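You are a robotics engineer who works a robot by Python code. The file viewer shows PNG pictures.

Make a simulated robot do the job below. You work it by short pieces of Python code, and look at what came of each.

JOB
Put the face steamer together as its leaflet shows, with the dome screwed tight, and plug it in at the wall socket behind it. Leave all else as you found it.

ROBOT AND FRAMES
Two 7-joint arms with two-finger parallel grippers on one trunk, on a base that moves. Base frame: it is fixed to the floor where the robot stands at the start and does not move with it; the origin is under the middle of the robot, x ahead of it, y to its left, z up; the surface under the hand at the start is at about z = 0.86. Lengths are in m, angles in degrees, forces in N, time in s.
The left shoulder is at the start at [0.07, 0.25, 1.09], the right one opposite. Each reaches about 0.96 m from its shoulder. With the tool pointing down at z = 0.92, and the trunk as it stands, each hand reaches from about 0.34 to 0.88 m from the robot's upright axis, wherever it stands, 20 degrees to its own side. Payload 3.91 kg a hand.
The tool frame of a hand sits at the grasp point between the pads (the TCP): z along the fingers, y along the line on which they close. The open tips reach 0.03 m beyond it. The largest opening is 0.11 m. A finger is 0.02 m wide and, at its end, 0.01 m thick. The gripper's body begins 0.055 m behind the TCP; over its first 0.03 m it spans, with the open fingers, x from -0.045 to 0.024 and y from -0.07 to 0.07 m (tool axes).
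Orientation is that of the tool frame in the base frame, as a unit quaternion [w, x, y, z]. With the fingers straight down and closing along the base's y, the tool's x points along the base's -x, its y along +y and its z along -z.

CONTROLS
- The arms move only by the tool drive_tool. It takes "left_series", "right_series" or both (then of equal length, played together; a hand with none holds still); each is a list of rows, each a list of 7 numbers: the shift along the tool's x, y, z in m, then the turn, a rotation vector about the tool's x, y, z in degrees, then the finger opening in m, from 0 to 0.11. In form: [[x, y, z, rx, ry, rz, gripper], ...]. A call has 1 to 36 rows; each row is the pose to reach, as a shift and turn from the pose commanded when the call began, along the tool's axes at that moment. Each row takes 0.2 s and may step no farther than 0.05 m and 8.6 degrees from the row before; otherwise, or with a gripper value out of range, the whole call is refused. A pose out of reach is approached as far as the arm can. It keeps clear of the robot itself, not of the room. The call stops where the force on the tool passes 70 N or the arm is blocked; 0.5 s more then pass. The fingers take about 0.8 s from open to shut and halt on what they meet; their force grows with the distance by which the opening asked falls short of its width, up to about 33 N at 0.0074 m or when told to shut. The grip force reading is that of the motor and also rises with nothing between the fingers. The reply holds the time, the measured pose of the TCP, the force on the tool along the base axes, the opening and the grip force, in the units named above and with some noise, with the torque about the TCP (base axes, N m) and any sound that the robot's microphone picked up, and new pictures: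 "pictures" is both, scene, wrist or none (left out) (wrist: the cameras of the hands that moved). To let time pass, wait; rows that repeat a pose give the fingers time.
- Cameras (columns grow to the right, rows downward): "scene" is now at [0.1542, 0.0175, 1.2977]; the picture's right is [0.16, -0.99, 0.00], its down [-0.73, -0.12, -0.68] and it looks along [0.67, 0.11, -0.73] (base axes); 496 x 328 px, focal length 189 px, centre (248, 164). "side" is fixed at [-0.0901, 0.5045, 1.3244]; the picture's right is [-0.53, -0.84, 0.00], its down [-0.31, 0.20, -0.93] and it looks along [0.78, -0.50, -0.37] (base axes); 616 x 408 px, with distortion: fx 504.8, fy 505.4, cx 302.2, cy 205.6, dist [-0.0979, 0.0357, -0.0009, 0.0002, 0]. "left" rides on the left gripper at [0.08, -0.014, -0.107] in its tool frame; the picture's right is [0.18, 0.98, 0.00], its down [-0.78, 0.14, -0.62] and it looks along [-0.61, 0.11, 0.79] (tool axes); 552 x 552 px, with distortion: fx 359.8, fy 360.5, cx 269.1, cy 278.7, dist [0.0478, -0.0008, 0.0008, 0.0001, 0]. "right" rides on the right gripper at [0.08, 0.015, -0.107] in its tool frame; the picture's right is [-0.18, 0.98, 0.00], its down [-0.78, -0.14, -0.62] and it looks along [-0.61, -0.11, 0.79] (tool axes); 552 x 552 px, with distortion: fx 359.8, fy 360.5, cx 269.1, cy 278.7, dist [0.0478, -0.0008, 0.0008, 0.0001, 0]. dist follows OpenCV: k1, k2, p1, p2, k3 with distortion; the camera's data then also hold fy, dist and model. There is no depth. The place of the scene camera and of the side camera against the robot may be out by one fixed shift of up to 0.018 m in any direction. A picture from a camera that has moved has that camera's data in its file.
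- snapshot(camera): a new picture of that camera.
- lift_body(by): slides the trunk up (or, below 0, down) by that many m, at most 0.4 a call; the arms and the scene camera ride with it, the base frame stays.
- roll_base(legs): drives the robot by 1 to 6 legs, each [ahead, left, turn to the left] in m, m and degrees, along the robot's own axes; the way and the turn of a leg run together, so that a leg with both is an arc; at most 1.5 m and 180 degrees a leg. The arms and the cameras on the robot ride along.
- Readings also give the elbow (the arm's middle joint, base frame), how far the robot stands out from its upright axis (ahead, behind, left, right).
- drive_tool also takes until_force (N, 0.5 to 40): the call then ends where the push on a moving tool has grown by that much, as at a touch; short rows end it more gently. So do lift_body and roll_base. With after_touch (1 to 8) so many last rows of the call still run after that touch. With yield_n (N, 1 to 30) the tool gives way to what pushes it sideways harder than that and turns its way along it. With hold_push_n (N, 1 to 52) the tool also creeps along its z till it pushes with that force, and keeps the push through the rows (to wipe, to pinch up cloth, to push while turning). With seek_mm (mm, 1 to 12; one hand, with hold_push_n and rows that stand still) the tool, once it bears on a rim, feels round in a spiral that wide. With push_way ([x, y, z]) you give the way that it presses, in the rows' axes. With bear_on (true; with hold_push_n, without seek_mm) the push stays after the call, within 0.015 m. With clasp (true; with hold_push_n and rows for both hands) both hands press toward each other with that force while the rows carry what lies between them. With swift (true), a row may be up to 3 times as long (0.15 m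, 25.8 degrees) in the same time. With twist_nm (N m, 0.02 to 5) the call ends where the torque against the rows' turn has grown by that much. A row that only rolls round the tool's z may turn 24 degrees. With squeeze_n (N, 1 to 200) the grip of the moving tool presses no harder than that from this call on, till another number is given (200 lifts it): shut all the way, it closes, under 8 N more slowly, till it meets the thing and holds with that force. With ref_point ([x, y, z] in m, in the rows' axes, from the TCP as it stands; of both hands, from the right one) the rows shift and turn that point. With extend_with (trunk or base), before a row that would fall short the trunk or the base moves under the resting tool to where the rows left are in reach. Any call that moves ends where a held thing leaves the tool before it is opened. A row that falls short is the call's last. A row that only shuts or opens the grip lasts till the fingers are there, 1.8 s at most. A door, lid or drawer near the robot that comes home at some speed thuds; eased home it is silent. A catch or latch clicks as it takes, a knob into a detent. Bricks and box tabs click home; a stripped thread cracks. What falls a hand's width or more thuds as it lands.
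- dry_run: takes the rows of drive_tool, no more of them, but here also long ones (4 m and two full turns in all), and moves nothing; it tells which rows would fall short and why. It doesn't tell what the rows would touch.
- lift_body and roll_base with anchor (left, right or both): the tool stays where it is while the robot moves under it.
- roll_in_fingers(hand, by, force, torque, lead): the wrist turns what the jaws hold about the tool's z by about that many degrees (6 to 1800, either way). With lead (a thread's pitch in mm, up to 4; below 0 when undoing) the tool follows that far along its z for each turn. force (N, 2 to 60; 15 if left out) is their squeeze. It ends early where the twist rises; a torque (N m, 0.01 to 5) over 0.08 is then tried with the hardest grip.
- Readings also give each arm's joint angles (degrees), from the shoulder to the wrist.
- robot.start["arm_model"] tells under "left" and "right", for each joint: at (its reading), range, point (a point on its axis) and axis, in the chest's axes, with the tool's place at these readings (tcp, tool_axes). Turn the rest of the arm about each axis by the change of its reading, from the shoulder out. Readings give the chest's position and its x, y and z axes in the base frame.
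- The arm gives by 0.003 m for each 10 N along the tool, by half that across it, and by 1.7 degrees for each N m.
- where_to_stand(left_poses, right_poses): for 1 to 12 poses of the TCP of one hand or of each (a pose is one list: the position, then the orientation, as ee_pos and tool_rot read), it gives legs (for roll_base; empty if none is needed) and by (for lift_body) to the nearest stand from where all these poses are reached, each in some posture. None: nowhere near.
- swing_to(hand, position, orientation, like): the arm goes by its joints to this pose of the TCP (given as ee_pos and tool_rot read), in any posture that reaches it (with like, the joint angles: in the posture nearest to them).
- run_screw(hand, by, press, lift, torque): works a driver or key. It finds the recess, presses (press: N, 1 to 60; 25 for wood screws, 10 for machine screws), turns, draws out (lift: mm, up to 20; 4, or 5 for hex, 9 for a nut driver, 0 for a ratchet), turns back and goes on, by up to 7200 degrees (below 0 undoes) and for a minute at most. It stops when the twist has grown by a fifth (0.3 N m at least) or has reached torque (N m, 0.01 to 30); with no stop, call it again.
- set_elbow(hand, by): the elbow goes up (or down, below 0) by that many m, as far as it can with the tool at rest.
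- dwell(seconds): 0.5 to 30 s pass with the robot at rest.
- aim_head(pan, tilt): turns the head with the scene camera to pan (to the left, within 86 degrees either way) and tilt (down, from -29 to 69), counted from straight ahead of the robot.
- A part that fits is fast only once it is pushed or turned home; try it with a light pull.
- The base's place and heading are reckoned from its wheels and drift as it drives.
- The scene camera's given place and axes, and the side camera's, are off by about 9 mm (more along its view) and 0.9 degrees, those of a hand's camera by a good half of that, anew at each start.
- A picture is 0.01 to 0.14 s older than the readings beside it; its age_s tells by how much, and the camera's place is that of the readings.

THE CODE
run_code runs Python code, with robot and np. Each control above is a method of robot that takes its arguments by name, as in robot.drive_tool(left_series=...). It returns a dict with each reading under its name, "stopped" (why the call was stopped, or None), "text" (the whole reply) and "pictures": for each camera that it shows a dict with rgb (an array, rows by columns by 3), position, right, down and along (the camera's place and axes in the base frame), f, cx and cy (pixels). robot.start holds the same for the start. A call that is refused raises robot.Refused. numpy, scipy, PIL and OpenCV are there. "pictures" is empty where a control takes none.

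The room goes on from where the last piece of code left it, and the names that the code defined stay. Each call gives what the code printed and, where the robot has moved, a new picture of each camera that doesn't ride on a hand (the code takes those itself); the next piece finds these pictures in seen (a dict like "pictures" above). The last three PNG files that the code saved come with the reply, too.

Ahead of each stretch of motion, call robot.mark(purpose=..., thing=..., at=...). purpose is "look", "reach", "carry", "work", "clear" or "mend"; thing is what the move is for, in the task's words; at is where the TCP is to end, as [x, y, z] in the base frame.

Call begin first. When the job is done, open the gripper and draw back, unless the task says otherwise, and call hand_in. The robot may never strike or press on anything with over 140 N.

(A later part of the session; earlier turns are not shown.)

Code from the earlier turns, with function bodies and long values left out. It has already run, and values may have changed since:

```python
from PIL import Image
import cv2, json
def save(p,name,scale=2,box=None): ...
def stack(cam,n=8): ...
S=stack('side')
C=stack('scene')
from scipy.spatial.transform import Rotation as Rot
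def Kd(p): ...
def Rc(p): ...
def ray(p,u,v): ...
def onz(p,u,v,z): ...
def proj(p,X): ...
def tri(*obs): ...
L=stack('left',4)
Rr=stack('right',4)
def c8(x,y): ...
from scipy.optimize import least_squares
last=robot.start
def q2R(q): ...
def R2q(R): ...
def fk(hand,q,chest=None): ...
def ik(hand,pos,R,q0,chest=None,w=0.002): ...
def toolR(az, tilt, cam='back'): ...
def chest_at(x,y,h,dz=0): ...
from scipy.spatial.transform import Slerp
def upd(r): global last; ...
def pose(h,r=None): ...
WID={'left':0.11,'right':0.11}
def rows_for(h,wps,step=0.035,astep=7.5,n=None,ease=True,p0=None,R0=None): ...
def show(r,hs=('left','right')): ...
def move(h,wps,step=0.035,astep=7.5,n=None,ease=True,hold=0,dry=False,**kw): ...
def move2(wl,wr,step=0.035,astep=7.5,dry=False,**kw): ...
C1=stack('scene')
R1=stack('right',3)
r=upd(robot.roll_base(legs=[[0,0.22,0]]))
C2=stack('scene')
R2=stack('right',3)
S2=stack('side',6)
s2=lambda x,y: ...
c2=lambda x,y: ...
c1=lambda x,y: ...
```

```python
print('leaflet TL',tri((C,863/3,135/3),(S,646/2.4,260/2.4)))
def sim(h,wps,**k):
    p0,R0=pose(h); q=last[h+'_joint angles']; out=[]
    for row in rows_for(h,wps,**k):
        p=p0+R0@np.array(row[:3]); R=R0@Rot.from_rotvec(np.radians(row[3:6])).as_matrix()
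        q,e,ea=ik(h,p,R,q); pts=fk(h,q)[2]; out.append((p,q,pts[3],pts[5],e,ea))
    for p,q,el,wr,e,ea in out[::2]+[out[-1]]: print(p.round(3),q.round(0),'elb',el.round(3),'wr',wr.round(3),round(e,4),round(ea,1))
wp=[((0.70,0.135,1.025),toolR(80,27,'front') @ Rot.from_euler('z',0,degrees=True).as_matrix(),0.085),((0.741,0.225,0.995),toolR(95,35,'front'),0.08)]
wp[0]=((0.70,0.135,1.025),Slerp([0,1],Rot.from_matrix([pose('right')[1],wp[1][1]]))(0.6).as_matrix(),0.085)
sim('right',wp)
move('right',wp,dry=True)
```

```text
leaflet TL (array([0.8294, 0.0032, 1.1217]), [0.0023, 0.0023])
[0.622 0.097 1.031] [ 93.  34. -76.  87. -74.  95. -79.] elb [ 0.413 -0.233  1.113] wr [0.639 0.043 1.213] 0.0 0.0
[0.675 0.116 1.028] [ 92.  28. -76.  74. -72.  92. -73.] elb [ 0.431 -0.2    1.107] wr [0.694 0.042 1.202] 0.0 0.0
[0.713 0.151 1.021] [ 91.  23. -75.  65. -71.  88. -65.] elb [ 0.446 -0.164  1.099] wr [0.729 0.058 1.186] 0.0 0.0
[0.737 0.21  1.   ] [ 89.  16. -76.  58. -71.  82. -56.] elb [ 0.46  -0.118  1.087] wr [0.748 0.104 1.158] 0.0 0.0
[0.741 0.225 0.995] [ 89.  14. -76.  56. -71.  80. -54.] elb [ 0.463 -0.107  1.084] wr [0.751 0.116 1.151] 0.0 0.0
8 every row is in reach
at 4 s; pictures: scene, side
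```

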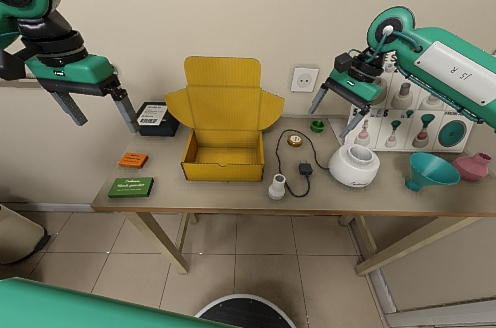

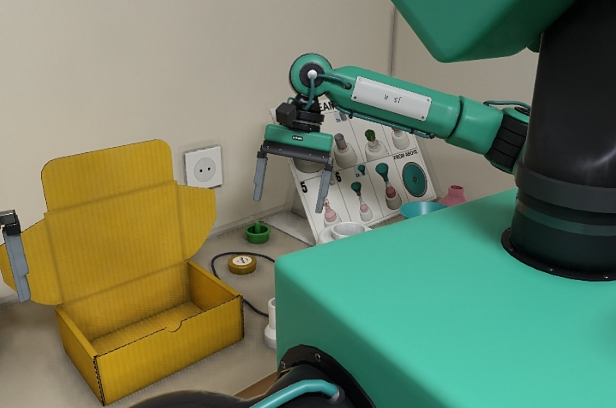

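```python
robot.mark(purpose='reach',thing='grey cup',at=[0.741,0.225,0.995])
r=move('right',wp,step=0.03,astep=7)
R3=stack('right',3); R3s=last
save(R3,'c.png',2)
```

```text
t 6.9 stopped None
right pos [0.7407, 0.2239, 0.995] rot [-0.22, 0.645, 0.704, 0.202] F [-0.3, -0.5, 0.0] M [0.03, 0.0, -0.05] w 0.0798 g 0.0 q [88.5, 14.8, -74.8, 57.7, -71.7, 80.3, -53.1] elb [0.4635, -0.1113, 1.0853]
  > right joints allow a turn about the tool's z of: [250.0, -120.0]
  > stops so far: 1
at 7 s; pictures: scene, side, c.png
```

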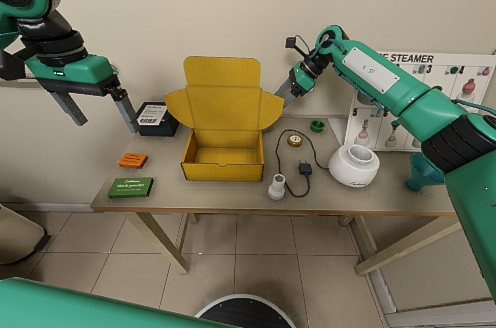

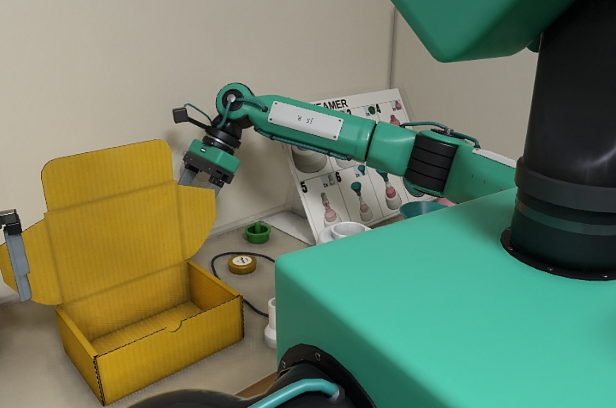

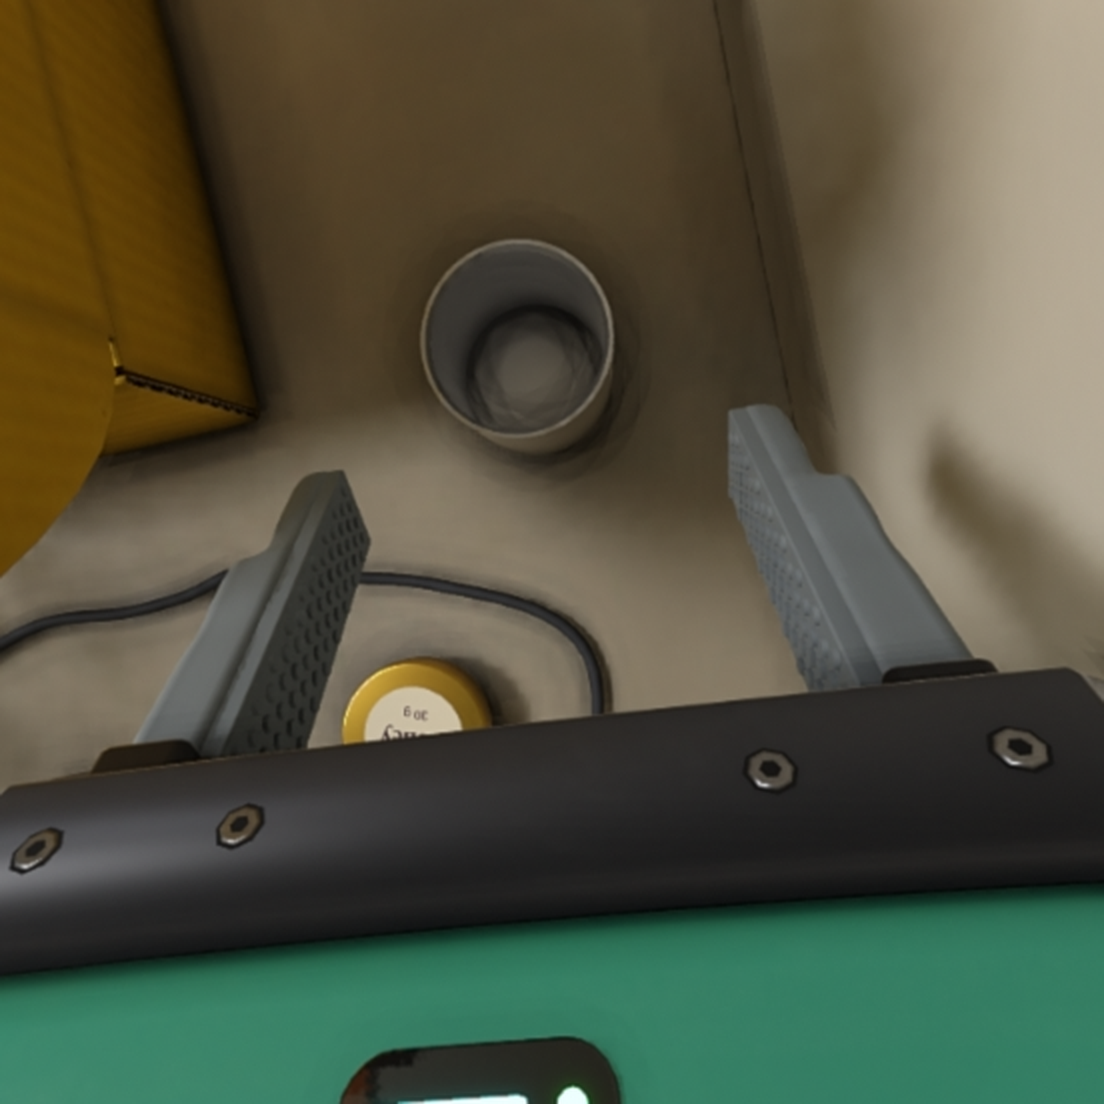

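```python
def cam_in_tool(p,r,h):
    tp,tR=pose(h,r); return tR.T@(p['position']-tp), tR.T@Rc(p)
ct,cR=cam_in_tool(R3,R3s,'right'); print(ct,cR)
camT=dict(R3); camT['position']=ct; camT['right'],camT['down'],camT['along']=cR.T
for w in [0.0798,0.0968,0.1096]:
    print(w,(proj(camT,[[0.01,-w/2,0.03],[-0.01,-w/2,0.03],[0.01,w/2,0.03],[-0.01,w/2,0.03]])*2).round(0).tolist())
save(R3,'a.png',8,(130,215,210,295)); save(R3,'b.png',8,(345,185,425,265)); save(R3,'c.png',8,(195,105,325,240))
```

```text
[ 0.0805  0.015  -0.1067] [[-0.1767 -0.7753 -0.6064]
 [ 0.9843 -0.1377 -0.1108]
 [ 0.0025 -0.6164  0.7874]]
0.0798 [[348.0, 455.0], [377.0, 529.0], [721.0, 395.0], [723.0, 478.0]]
0.0968 [[310.0, 461.0], [342.0, 534.0], [764.0, 388.0], [762.0, 472.0]]
0.1096 [[282.0, 466.0], [316.0, 538.0], [796.0, 383.0], [792.0, 467.0]]
at 7 s; pictures: a.png, b.png, c.png
```

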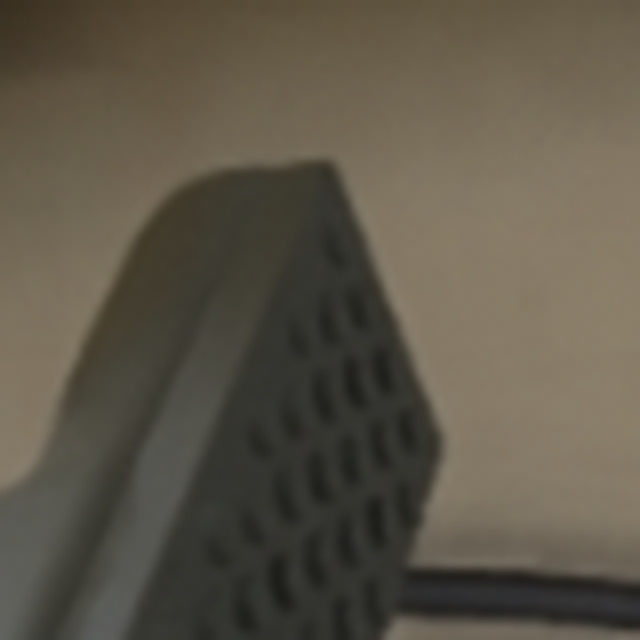

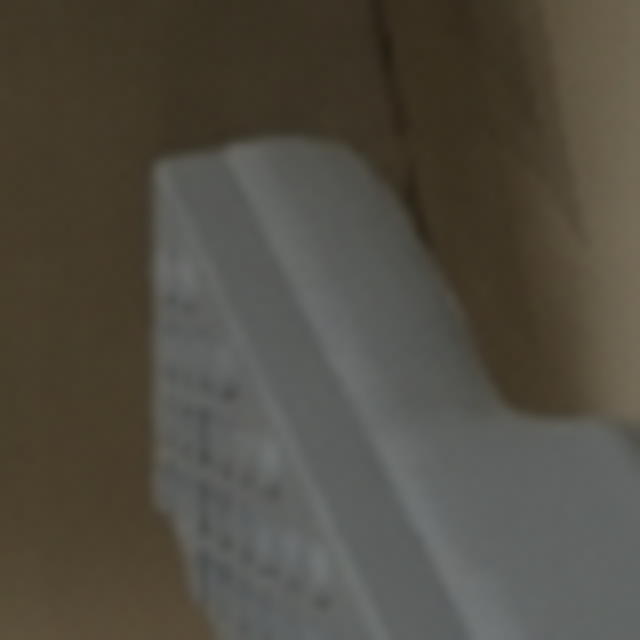

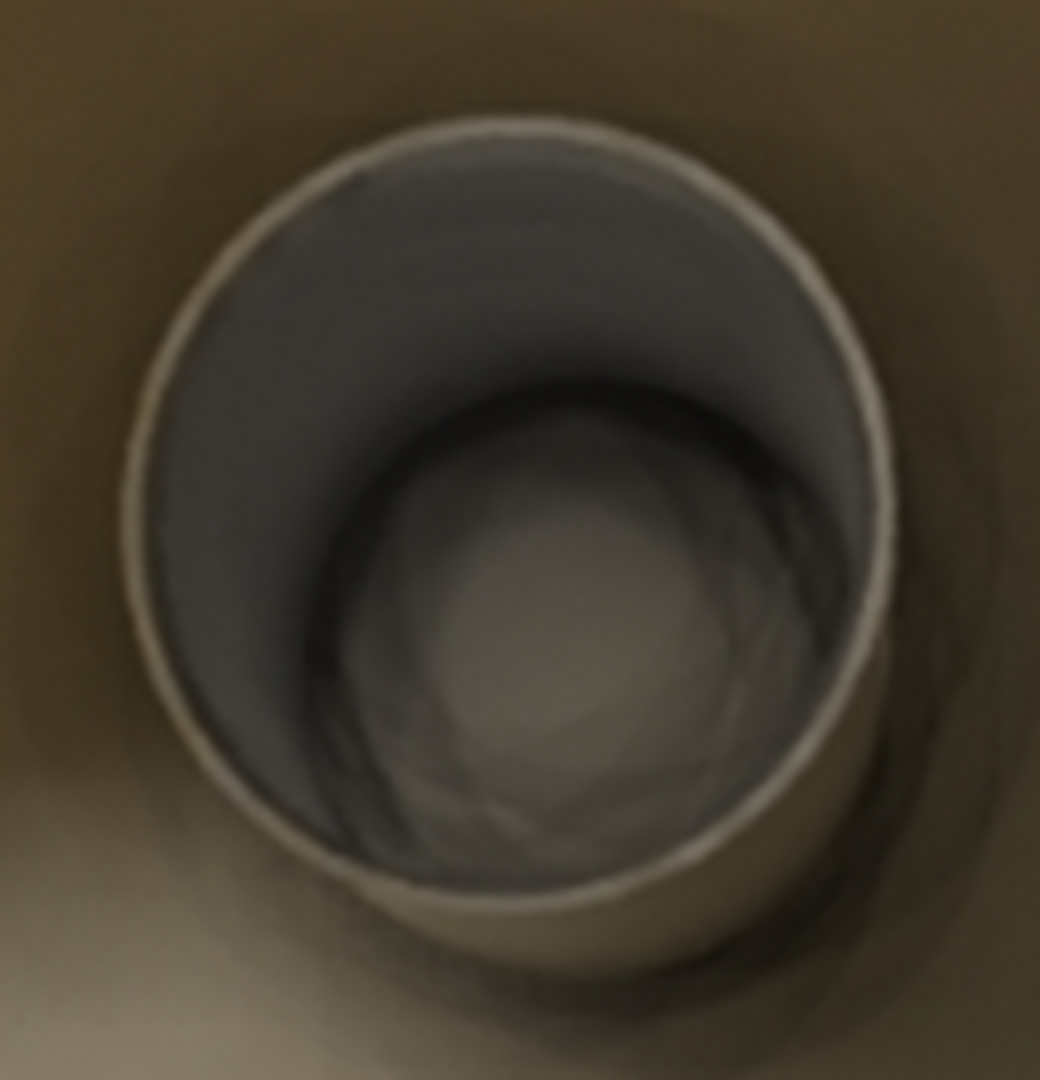

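```python
from scipy.ndimage import map_coordinates, gaussian_filter
from PIL import ImageDraw
V={}
def addv(name,p,cam,stand=1): V[name]=dict(p=p,cam=cam,stand=stand)
for n,p,c,s in [('C',C,'scene',0),('C1',C1,'scene',0),('C2',C2,'scene',1),('S',S,'side',2),('S2',S2,'side',2),('L',L,'left',0),('Rr',Rr,'right',0),('R1',R1,'right',0),('R2',R2,'right',1),('R3',R3,'right',1),('RT',camT,'right',2)]: addv(n,p,c,s)
CAL={'right':np.zeros(6),'left':np.zeros(6),'scene':np.zeros(6),'side':np.zeros(6),'odo':np.zeros(3)}
def corr(p,cam,stand=1,cal=None):
    cal=cal or CAL; d=cal[cam]; R=Rc(p); pos=p['position']+R@d[:3]; R=R@Rot.from_rotvec(d[3:]).as_matrix()
    if stand==0:
        o=cal['odo']; Rz=Rot.from_euler('z',o[2]).as_matrix(); pos=Rz@pos+np.array([o[0],o[1],0]); R=Rz@R
    q=dict(p); q['position']=pos; q['right'],q['down'],q['along']=R.T; return q
def cv(name,cal=None): v=V[name]; return corr(v['p'],v['cam'],v['stand'],cal)
def circ(c,r,n=180,a0=0,a1=360):
    t=np.radians(np.linspace(a0,a1,n)); return np.array(c)+r*np.c_[np.cos(t),np.sin(t),0*t]
def overlay(p,curves,name,scale=2,box=None,pts=None):
    im=Image.fromarray(p['rgb']); box=box or (0,0,im.width,im.height); im=im.crop(box); im=im.resize((int(im.width*scale),int(im.height*scale)),Image.LANCZOS); d=ImageDraw.Draw(im)
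    for X in curves:
        for u,v in (proj(p,X)-box[:2])*scale: d.ellipse([u-1,v-1,u+1,v+1],fill=(255,0,0))
    if pts is not None:
        for u,v in (np.array(pts)-box[:2])*scale: d.ellipse([u-1.5,v-1.5,u+1.5,v+1.5],fill=(0,0,255))
    if name: im.save(name)
    return im
def edges(p,X,sign=0,win=4,thr=3,chan=None):
    # X: ordered 3D curve; find the strongest edge along the image normal. sign +1: brighter outside
    uv=proj(p,X); c=uv.mean(0); t=np.gradient(uv,axis=0); nrm=np.c_[t[:,1],-t[:,0]]; nrm/=np.linalg.norm(nrm,axis=1)[:,None]
    if np.sum((uv-c)*nrm)<0: nrm=-nrm
    img=p['rgb'].astype(float); g=img.mean(2) if chan is None else img@np.array(chan,float); g=gaussian_filter(g,0.6); s=np.arange(-win,win+0.01,0.25); out=[]
    for a,b in zip(uv,nrm):
        q=a+s[:,None]*b
        if q.min()<2 or q[:,0].max()>g.shape[1]-2 or q[:,1].max()>g.shape[0]-2: continue
        v=map_coordinates(g,[q[:,1]-0.5,q[:,0]-0.5],order=1); v=np.convolve(np.r_[v[0],v[0],v,v[-1],v[-1]],np.ones(5)/5,'valid'); d=np.gradient(v)*4; d=np.abs(d) if sign==0 else d*sign
        i=d.argmax()
        if d[i]>thr and 0<i<len(s)-1: out.append(q[i])
    return np.array(out)
def rays(p,uv):
    K,d=Kd(p); x=cv2.undistortPoints(np.asarray(uv,float).reshape(-1,1,2),K,d)[:,0]; return np.c_[x,np.ones(len(x))]@Rc(p).T
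def planepts(p,uv,z):
    r=rays(p,uv); o=p['position']; return o+r*((z-o[2])/r[:,2])[:,None]
def fitc(p,uv,z):
    X=planepts(p,uv,z)[:,:2]; A=np.c_[2*X,np.ones(len(X))]; s=np.linalg.lstsq(A,(X**2).sum(1),rcond=None)[0]; x0=[s[0],s[1],np.sqrt(s[2]+s[0]**2+s[1]**2)]
    s=least_squares(lambda a:(np.linalg.norm(X-a[:2],axis=1)-a[2])*1000,x0,loss='soft_l1',f_scale=0.2); return s.x
def seedc(name,pts,z,sc=2):
    return fitc(cv(name),np.array(pts)/sc,z)
E={}
def grab(key,name,pts,z,sign,sc=2,win=3,chan=None,keep=None,thr=3):
    p=cv(name); a=seedc(name,pts,z,sc)
    for w in (win,2):
        e=edges(p,circ([a[0],a[1],z],a[2],120),sign,w,thr,chan)
        if keep: e=e[[keep(u*sc,v*sc) for u,v in e]]
        a=fitc(p,e,z)
    res=np.abs(np.linalg.norm(planepts(p,e,z)[:,:2]-a[:2],axis=1)-a[2]); e=e[res<max(2.5*np.median(res),0.0003)]
    E[(key,name)]=e; print(key,name,a,len(e)); return e
grab('cup_o','R3',[(421,340),(518,239),(613,335),(515,437),(450,268),(585,408)],0.93,-1)
grab('base_o','Rr',[(747,10),(790,90),(885,124),(1000,90),(1090,15)],0.942,-1,keep=lambda u,v:u<1060)
grab('base_o','R1',[(558,20),(600,130),(680,172),(790,120),(838,10)],0.942,-1)
grab('base_o','R2',[(112,630),(150,565),(215,550),(341,640),(310,712),(275,730)],0.942,-1,keep=lambda u,v:(u<125 and v<660) or (v<565 and u<215) or (u>325 and v>600) or (v>690 and u>285))
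grab('fun_o','R1',[(10,470),(190,313),(423,520),(320,668),(120,643)],0.955,0,chan=[1,-0.5,-0.5],keep=lambda u,v: not(125<u<305 and v>600))
grab('fun_o','Rr',[(285,30),(250,180),(100,274),(5,257),(200,240)],0.955,0,chan=[1,-0.5,-0.5])
ims=[overlay(cv(n),[],None,1.5,None,np.vstack([e for (k,m),e in E.items() if m==n])) for n in ['Rr','R1','R2','R3']]
W=Image.new('RGB',(1656,1656))
for i,im in enumerate(ims): W.paste(im,(828*(i%2),828*(i//2)))
W.save('a.png')
```

```text
cup_o R3 [0.7313 0.2781 0.0265] 116
base_o Rr [ 0.5738 -0.0148  0.037 ] 36
base_o R1 [ 0.5768 -0.0168  0.0341] 57
base_o R2 [ 0.5746 -0.015   0.0342] 49
fun_o R1 [ 0.553  -0.1919  0.0539] 101
fun_o Rr [ 0.5535 -0.1881  0.0534] 35
at 7 s; pictures: a.png
```

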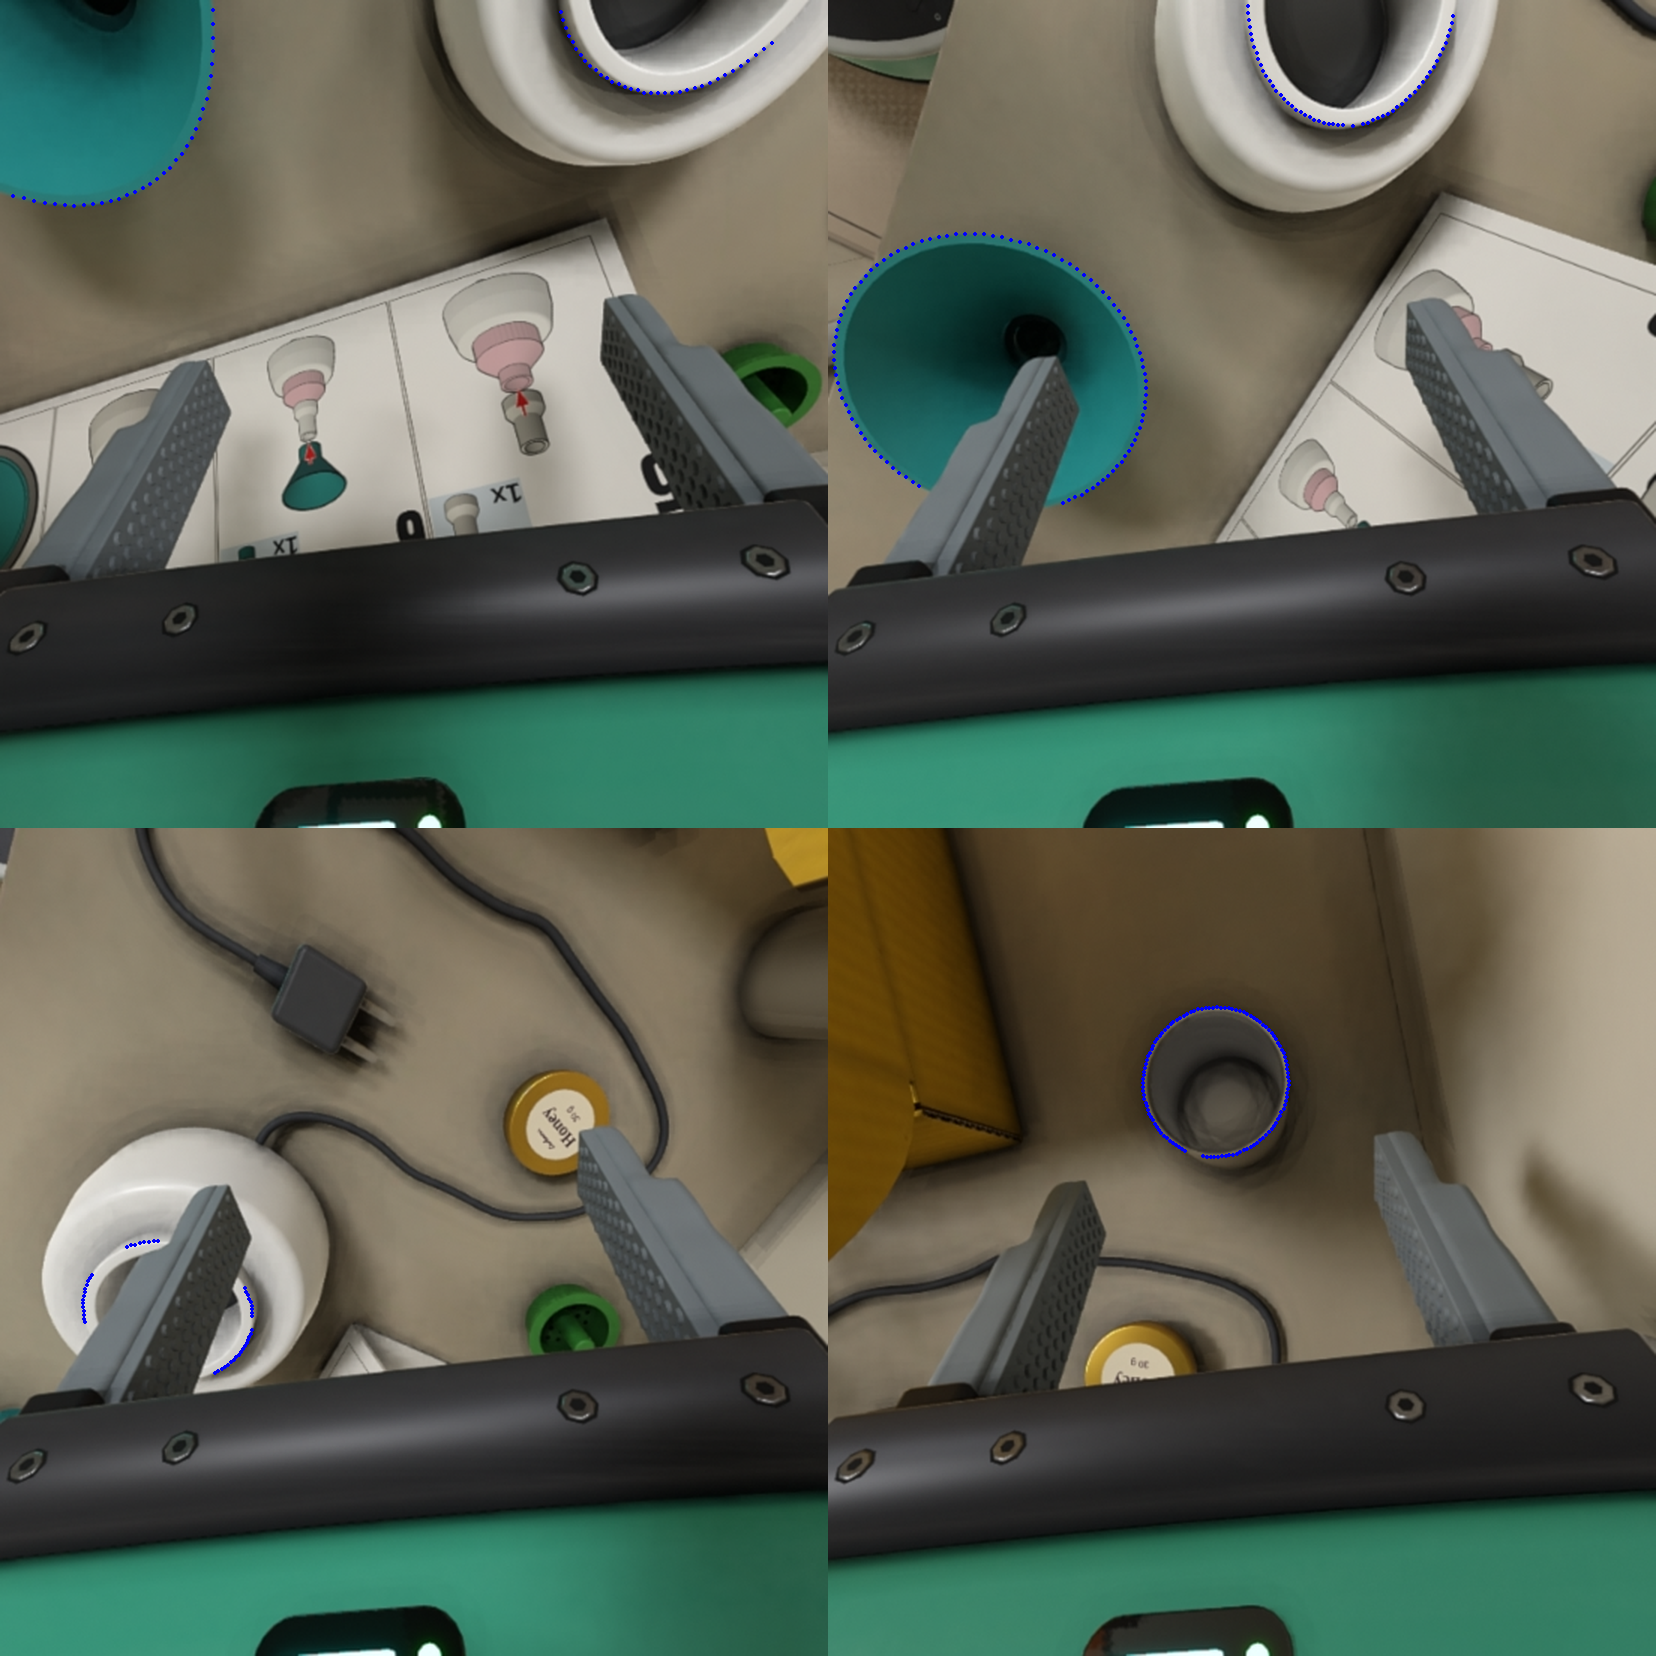

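```python
PT={}
def ob(k,n,u,v,sc=1,x0=0,y0=0): PT.setdefault(k,{})[n]=(x0+u/sc,y0+v/sc)
for k,a,b,c in [('flap_top',(510,417),(446,487),(366,497)),('lidfold',(275,365),(213,378),(103,385)),('holeL',(426,304),(616,308),(712,346)),('holeR',(474,293),(668,309),(765,348)),('plateTL',(330,207),(549,190),(620,232)),('plateTR',(541,160),(788,200),(855,240)),('plateBR',(553,383),(722,418),(840,455)),('tin',(672,843),(555,890),(644,908)),('stem',(767,615),(792,708),(908,738))]:
    ob(k,'S2',*a,6,130,120); ob(k,'C2',*b,10,240,50); ob(k,'C1',*c,10,170,40)
ob('tin','R2',748,395,2); ob('stem','R2',779,693,2)
ob('leafc','R2',472,661,2); ob('leafc','R1',820,257,2); ob('leafc','Rr',808,292,2)
ob('leafin','R1',818,285,2); ob('leafin','Rr',789,314,2)
ob('leaf56','R1',671,509,2); ob('leaf56','Rr',517,403,2)
ob('30g','R2',764,381,2); ob('30g','R3',416,713,2)
ob('boxBRfoot','R3',258,415,2); ob('boxBRfoot','C2',793,452,3)
ob('neck','C',591,499,3); ob('neck','S',668,724,2.4); ob('neck','L',69,278,2); ob('neck','C2',838,534,3)
ob('dome','C',1214,440,3); ob('dome','S',1094,448,2.4); ob('dome','C2',1455,468,3)
ob('leafTL','C',863,135,3); ob('leafTL','S',646,260,2.4)
del PT['boxBRfoot']
FING=[(0.0798,[(343,470),(370.5,540),(728.5,411),(729,497)]),(0.0968,[(303,475),(335,545),(773,405),(771,487)]),(0.1096,[(276,481),(308,548),(806,400),(801,476)])]
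CIRC={'base_o':[0.575,-0.015,0.942,0.034],'fun_o':[0.553,-0.19,0.955,0.054]}
CENT={'base_o':{'C':(847/3,432/3),'S':(836/2.4,552/2.4),'C2':(1081/3,458/3)}}
X3={}
FT={'right':FING}; TV={'right':'RT'}
def bundle(verbose=True):
    cams=['right','left','scene','side']; pk=list(PT); ck=list(CIRC)
    for k in pk:
        if k not in X3: X3[k]=tri(*[(cv(n),*uv) for n,uv in PT[k].items()])[0]
    x0=np.r_[np.concatenate([CAL[c] for c in cams]),CAL['odo'],[0,0,0],np.concatenate([X3[k] for k in pk]),np.concatenate([CIRC[k] for k in ck])]
    def un(x):
        cal={c:x[6*i:6*i+6] for i,c in enumerate(cams)}; cal['odo']=x[24:27]; fg=x[27:30]
        X={k:x[30+3*i:33+3*i] for i,k in enumerate(pk)}; o=30+3*len(pk); Cc={k:x[o+4*i:o+4*i+4] for i,k in enumerate(ck)}; return cal,fg,X,Cc
    def f(x,rep=False):
        cal,fg,X,Cc=un(x); vs={n:cv(n,cal) for n in V}; r=[]
        for c in cams:
            s=(0.004,0.008) if c in('left','right') else (0.012,0.014); r+=list(cal[c][:3]/s[0])+list(cal[c][3:]/s[1])
        r+=list(cal['odo']/[0.003,0.003,0.005]); r+=list(fg/[0.001,0.001,0.0015])
        for k in pk:
            for n,uv in PT[k].items():
                e=(proj(vs[n],X[k])[0]-uv); r+=list(e/(0.9 if V[n]['cam'] in('left','right') else 0.6))
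                if rep and np.abs(e).max()>1.2: print('  ',k,n,e.round(1))
        for k in ck:
            c=Cc[k]
            for (kk,n),e in E.items():
                if kk==k:
                    Y=planepts(vs[n],e,c[2]); d=(np.linalg.norm(Y[:,:2]-c[:2],axis=1)-c[3])*vs[n]['f']/np.linalg.norm(Y-vs[n]['position'],axis=1); r+=list(d/0.7*np.sqrt(5/len(e)))
                    if rep: print('  ',k,n,'rms px',np.sqrt(np.mean(d**2)).round(2))
            for n,uv in CENT.get(k,{}).items(): r+=list((proj(vs[n],c[:3])[0]-uv)/0.7)
        for h in FT:
          for w,pts in FT[h]:
            a=0.01+fg[0];b=w/2+fg[1];z=0.03+fg[2]
            e=proj(vs[TV[h]],[[a,-b,z],[-a,-b,z],[a,b,z],[-a,b,z]])-np.array(pts)/2; r+=list((e/[[0.8],[2],[0.8],[2]]).ravel())
            if rep: print('  fing',e.round(1).tolist())
        return np.array(r)
    s=least_squares(f,x0,loss='soft_l1',x_scale=0.003); cal,fg,X,Cc=un(s.x); CAL.update(cal); X3.update(X); CIRC.update(Cc)
    if verbose:
        f(s.x,True)
        for c in cal: print(c,cal[c])
        print('fg',fg)
        for k in X: print(k,X[k])
    for k in Cc: print(k,Cc[k])
bundle()
for z in [0.92,0.93,0.94]: print(z,fitc(cv('R3'),E[('cup_o','R3')],z))
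foot=np.array([(360,890),(430,935),(500,965),(570,975),(650,965),(740,925),(810,860),(860,770),(885,660)])/8+[195,105]
for z in [0.858,0.864]: print('foot',z,fitc(cv('R3'),foot,z))
print('C1 rim right', onz(cv('C1'),170+422/10,40+695/10,0.93))
```

```text
base_o Rr rms px 1.0
   base_o R1 rms px 0.47
   base_o R2 rms px 0.19
   fun_o R1 rms px 0.41
   fun_o Rr rms px 0.38
  fing [[-0.2, -0.0], [-0.1, 0.3], [0.1, 0.3], [0.2, -3.2]]
  fing [[0.6, 0.3], [-0.2, 0.2], [-0.2, -0.1], [-0.5, -1.1]]
  fing [[-0.3, -0.6], [-0.1, 0.6], [0.0, -0.2], [-0.1, 2.3]]
right [-0.0003 -0.0008  0.0013  0.0052  0.0024 -0.0075]
left [ 0.0027  0.0035  0.003  -0.0041  0.0044 -0.0009]
scene [-0.0039  0.0017 -0.0134 -0.0027  0.011  -0.0245]
side [ 0.0003 -0.0025 -0.0024 -0.0017 -0.0028  0.0039]
odo [-0.0006  0.0026  0.0019]
fg [-0.0006  0.0005 -0.0029]
flap_top [0.6267 0.2192 1.0515]
lidfold [0.6167 0.2847 1.0809]
holeL [0.8373 0.1622 1.0158]
holeR [0.8412 0.1433 1.0153]
plateTL [0.8323 0.194  1.0552]
plateTR [0.8468 0.113  1.0547]
plateBR [0.847  0.1141 0.9756]
tin [0.6787 0.1551 0.8808]
stem [0.7685 0.0734 0.906 ]
leafc [ 0.6695 -0.0087  0.8652]
leafin [ 0.6422 -0.0381  0.9501]
leaf56 [ 0.7086 -0.1202  0.8321]
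30g [0.6817 0.1634 0.8764]
neck [0.4509 0.2051 0.9306]
dome [ 0.6462 -0.3815  0.9325]
leafTL [0.8185 0.012  1.1285]
base_o [ 0.5748 -0.0131  0.9419  0.0339]
fun_o [ 0.5515 -0.198   0.9315  0.0596]
0.92 [0.7299 0.282  0.0277]
0.93 [0.7311 0.2795 0.0264]
0.94 [0.7323 0.2771 0.025 ]
foot 0.858 [0.7283 0.284  0.0286]
foot 0.864 [0.7289 0.2828 0.028 ]
C1 rim right [0.7223 0.2467 0.93  ]
at 7 s; pictures: none, as the robot has not moved
```

```python
for k in ['leafin','leaf56']: PT.pop(k); X3.pop(k)
grab('base_i','R1',[(583,10),(600,90),(670,143),(760,115),(813,20)],0.942,1)
bc=CIRC['base_o']
for n,pts in [('R1',[(741,2),(746,40),(735,85),(712,120),(690,141)]),('Rr',[(935,2),(905,35),(870,58),(835,68)])]:
    for z in [0.87,0.88,0.89,0.9,0.91]:
        Y=planepts(cv(n),np.array(pts)/2,z); print(n,z,np.linalg.norm(Y[:,:2]-bc[:2],axis=1))
overlay(cv('C1'),[circ([0.730,0.282,0.92],0.0277,40),circ([0.730,0.282,0.86],0.0277,40)],'a.png',12,(185,95,235,135))
save(S2,'b.png',8,(300,90,420,190))
```

```text
base_i R1 [ 0.5746 -0.0129  0.0287] 60
R1 0.87 [0.0383 0.0377 0.0348 0.031  0.0286]
R1 0.88 [0.0342 0.0339 0.0317 0.0289 0.0275]
R1 0.89 [0.0302 0.0302 0.0288 0.0271 0.0266]
R1 0.9 [0.0261 0.0266 0.0261 0.0255 0.0261]
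R1 0.91 [0.0221 0.023  0.0236 0.0244 0.0259]
Rr 0.87 [0.0377 0.0362 0.0339 0.0312]
Rr 0.88 [0.0338 0.0329 0.0313 0.0294]
Rr 0.89 [0.03   0.0296 0.0289 0.0279]
Rr 0.9 [0.0263 0.0266 0.0268 0.0268]
Rr 0.91 [0.0228 0.0239 0.0251 0.0261]
at 7 s; pictures: a.png, b.png
```

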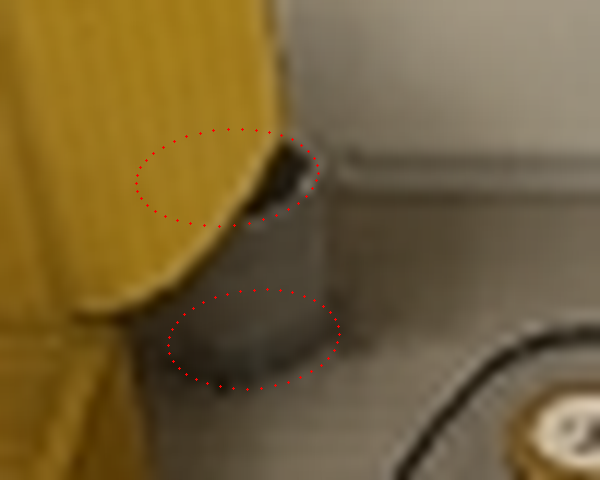

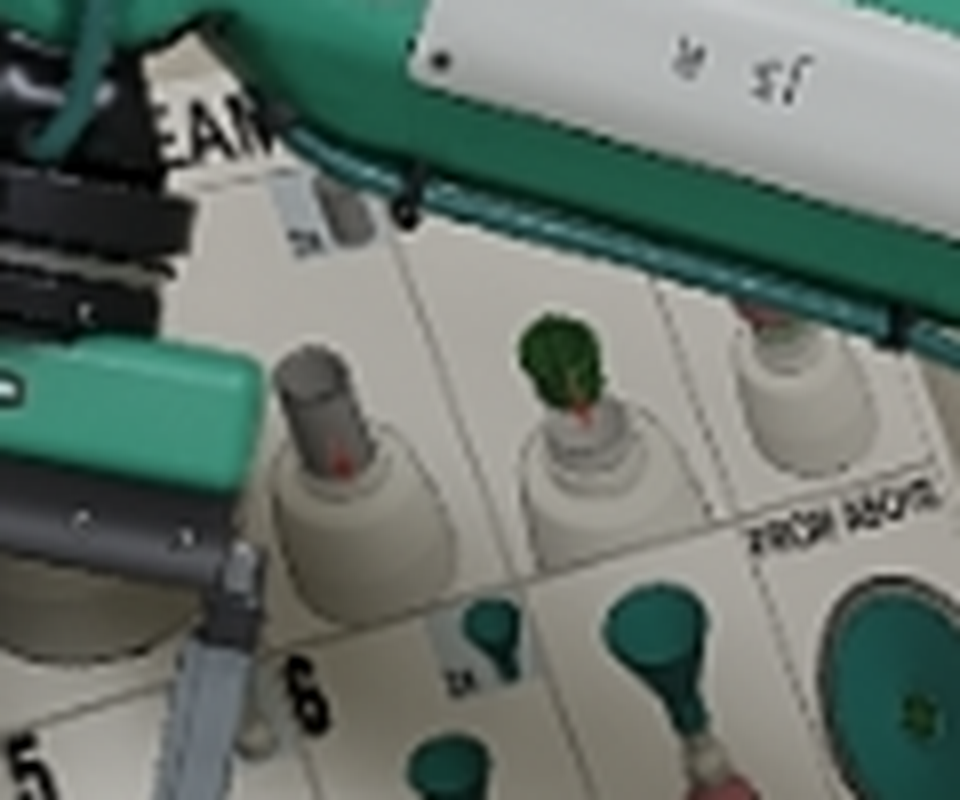

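```python
Rg=toolR(95,35,'front')
robot.mark(purpose='reach',thing='grey cup',at=[0.7313,0.2695,0.934])
r=move('right',[((0.7335,0.258,0.955),Rg,0.078),((0.7313,0.2695,0.934),Rg,0.074)],step=0.02)
R4=stack('right',2); addv('R4',R4,'right'); save(R4,'c.png',2)
p=cv('R4'); 
e=edges(p,circ([0.7303,0.281,0.923],0.0272,120),-1,6)
for z in [0.918,0.923,0.928]: print(z,fitc(p,e,z),fitc(cv('R3'),E[('cup_o','R3')],z))
overlay(p,[],'c.png',2,None,e)
```

```text
t 8.6 stopped None
right pos [0.7312, 0.2693, 0.9334] rot [-0.222, 0.644, 0.704, 0.201] F [-0.4, 0.1, 0.1] M [0.0, -0.03, 0.0] w 0.0734 g 0.0 q [84.0, 11.4, -76.8, 58.2, -74.4, 74.5, -51.9] elb [0.4636, -0.0889, 1.0486]
  > right joints allow a turn about the tool's z of: [230.0, -120.0]
  > stops so far: 1
0.918 [0.7297 0.283  0.0278] [0.7297 0.2825 0.028 ]
0.923 [0.7302 0.2828 0.0268] [0.7303 0.2812 0.0273]
0.928 [0.7307 0.2825 0.0259] [0.7309 0.28   0.0267]
at 9 s; pictures: scene, side, c.png
```

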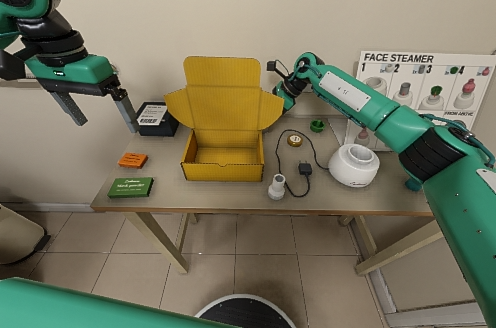

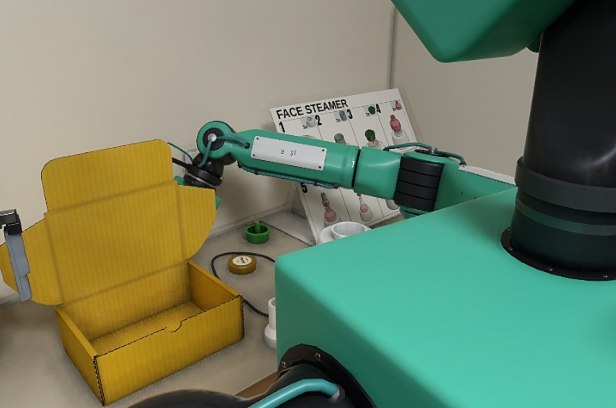

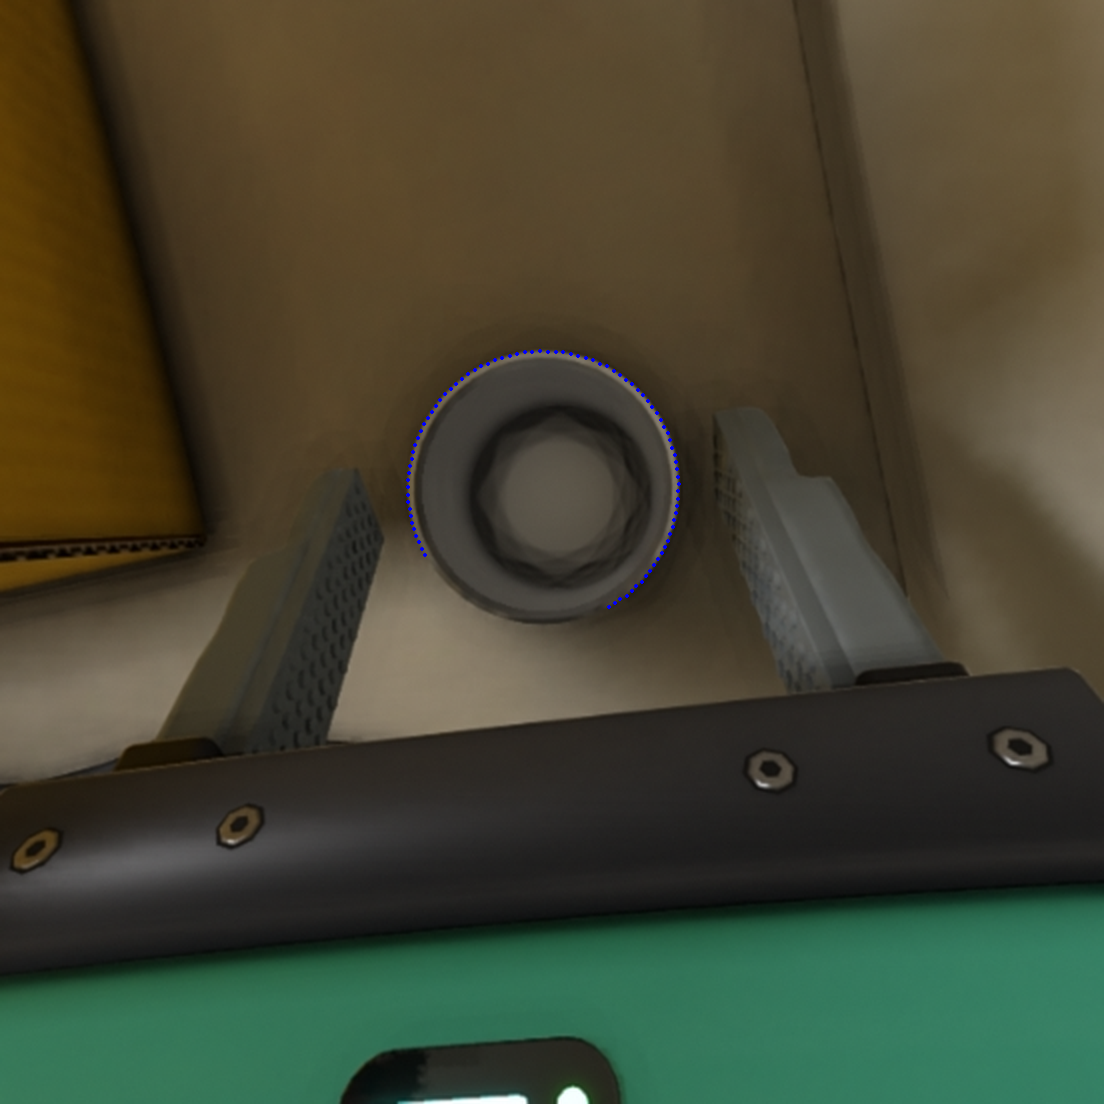

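```python
E[('cup_o','R4')]=e
robot.mark(purpose='reach',thing='grey cup',at=[0.7305,0.272,0.928])
rows=rows_for('right',[((0.7305,0.272,0.928),Rg,0.066)],n=2,ease=False); rows.append(rows[-1][:6]+[0.0])
r=upd(robot.drive_tool(right_series=rows,squeeze_n=18)); WID['right']=0.0; show(r,('right',))
R5=stack('right',2); addv('R5',R5,'right'); p=cv('R5'); R5s=last
e=edges(p,circ([0.7295,0.283,0.916],0.0282,120),-1,6)
for z in [0.914,0.916,0.918]: print(z,fitc(p,e,z),fitc(cv('R4'),E[('cup_o','R4')],z),fitc(cv('R3'),E[('cup_o','R3')],z))
overlay(p,[],'c.png',2,None,e)
```

```text
t 10.2 stopped None
right pos [0.7292, 0.2725, 0.9296] rot [-0.221, 0.645, 0.703, 0.204] F [-1.3, 0.0, 1.0] M [0.01, -0.01, 0.01] w 0.0554 g 15.3 q [83.6, 11.4, -76.9, 58.6, -74.8, 73.6, -51.7] elb [0.462, -0.0851, 1.0466]
  > right joints allow a turn about the tool's z of: [230.0, -120.0]
  > stops so far: 1
0.914 [0.7288 0.2838 0.0272] [0.7293 0.2831 0.0285] [0.7292 0.2835 0.0285]
0.916 [0.729  0.2837 0.0268] [0.7295 0.2831 0.0282] [0.7294 0.283  0.0283]
0.918 [0.7292 0.2836 0.0265] [0.7297 0.283  0.0278] [0.7297 0.2825 0.028 ]
at 10 s; pictures: scene, side, c.png
```

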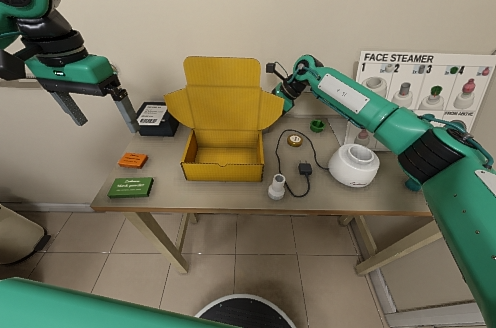

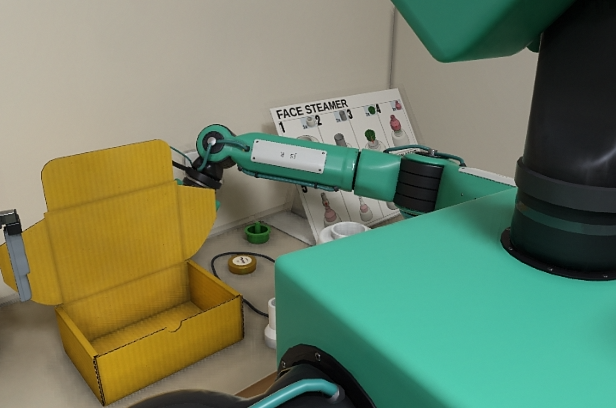

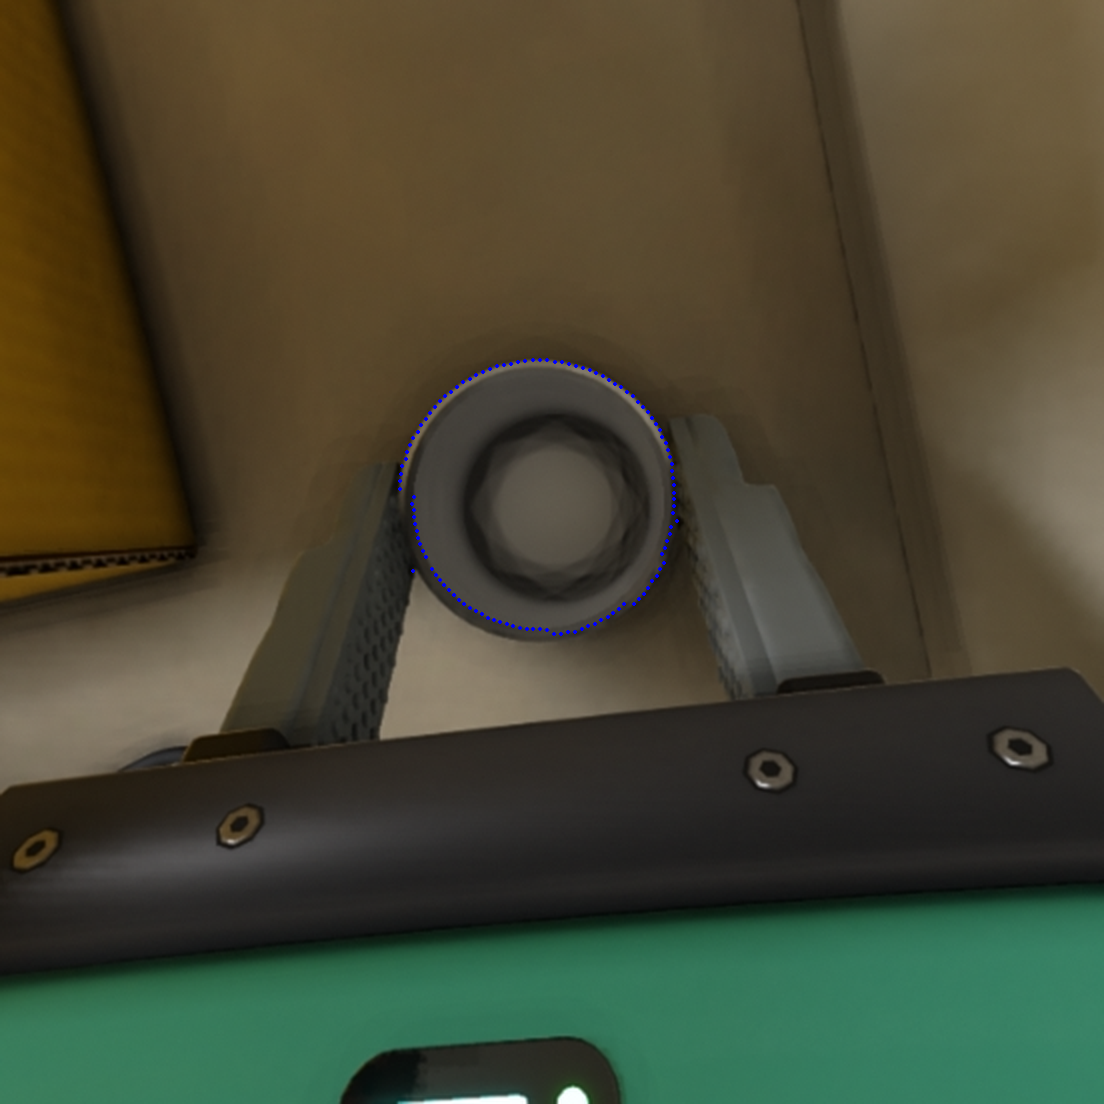

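```python
wp=[((0.731,0.255,0.962),Rg,0),((0.722,0.14,1.005),Rg,0),((0.685,0.03,1.028),Rg,0),((0.645,-0.015,1.03),Rg,0)]
sim('right',wp)
robot.mark(purpose='carry',thing='grey cup',at=[0.645,-0.015,1.03])
r=move('right',wp,step=0.03)
R6=stack('right',3); addv('R6',R6,'right'); R6s=last
overlay(cv('R6'),[circ(bc[:3],bc[3],60)],'c.png',2)
```

```text
[0.731 0.264 0.95 ] [ 85.  12. -76.  58. -74.  76. -52.] elb [ 0.465 -0.089  1.058] wr [0.74  0.155 1.106] 0.0 0.0
[0.729 0.211 0.985] [ 87.  17. -75.  61. -72.  79. -52.] elb [ 0.458 -0.129  1.073] wr [0.739 0.103 1.141] 0.0 0.0
[0.722 0.141 1.005] [ 88.  25. -73.  66. -70.  83. -54.] elb [ 0.44  -0.181  1.078] wr [0.732 0.032 1.16 ] 0.0 0.0
[0.705 0.075 1.021] [ 88.  33. -72.  71. -68.  86. -56.] elb [ 0.416 -0.23   1.081] wr [ 0.715 -0.034  1.177] 0.0 0.0
[0.675 0.015 1.029] [ 87.  42. -70.  78. -66.  88. -56.] elb [ 0.382 -0.279  1.079] wr [ 0.685 -0.094  1.185] 0.0 0.0
[ 0.645 -0.015  1.03 ] [ 86.  48. -70.  84. -65.  88. -56.] elb [ 0.354 -0.31   1.077] wr [ 0.655 -0.124  1.186] 0.0 0.0
[ 0.645 -0.015  1.03 ] [ 86.  48. -70.  84. -65.  88. -56.] elb [ 0.354 -0.31   1.077] wr [ 0.655 -0.124  1.186] 0.0 0.0
t 13.2 stopped None
right pos [0.6463, -0.0172, 1.0276] rot [-0.225, 0.644, 0.702, 0.206] F [-0.1, 0.8, -1.3] M [-0.03, -0.03, 0.01] w 0.0554 g 16.2 q [85.0, 48.1, -68.3, 84.6, -65.2, 88.0, -55.8] elb [0.3497, -0.3125, 1.0712]
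  > right joints allow a turn about the tool's z of: [240.0, -120.0]
  > stops so far: 1
at 13 s; pictures: scene, side, c.png
```

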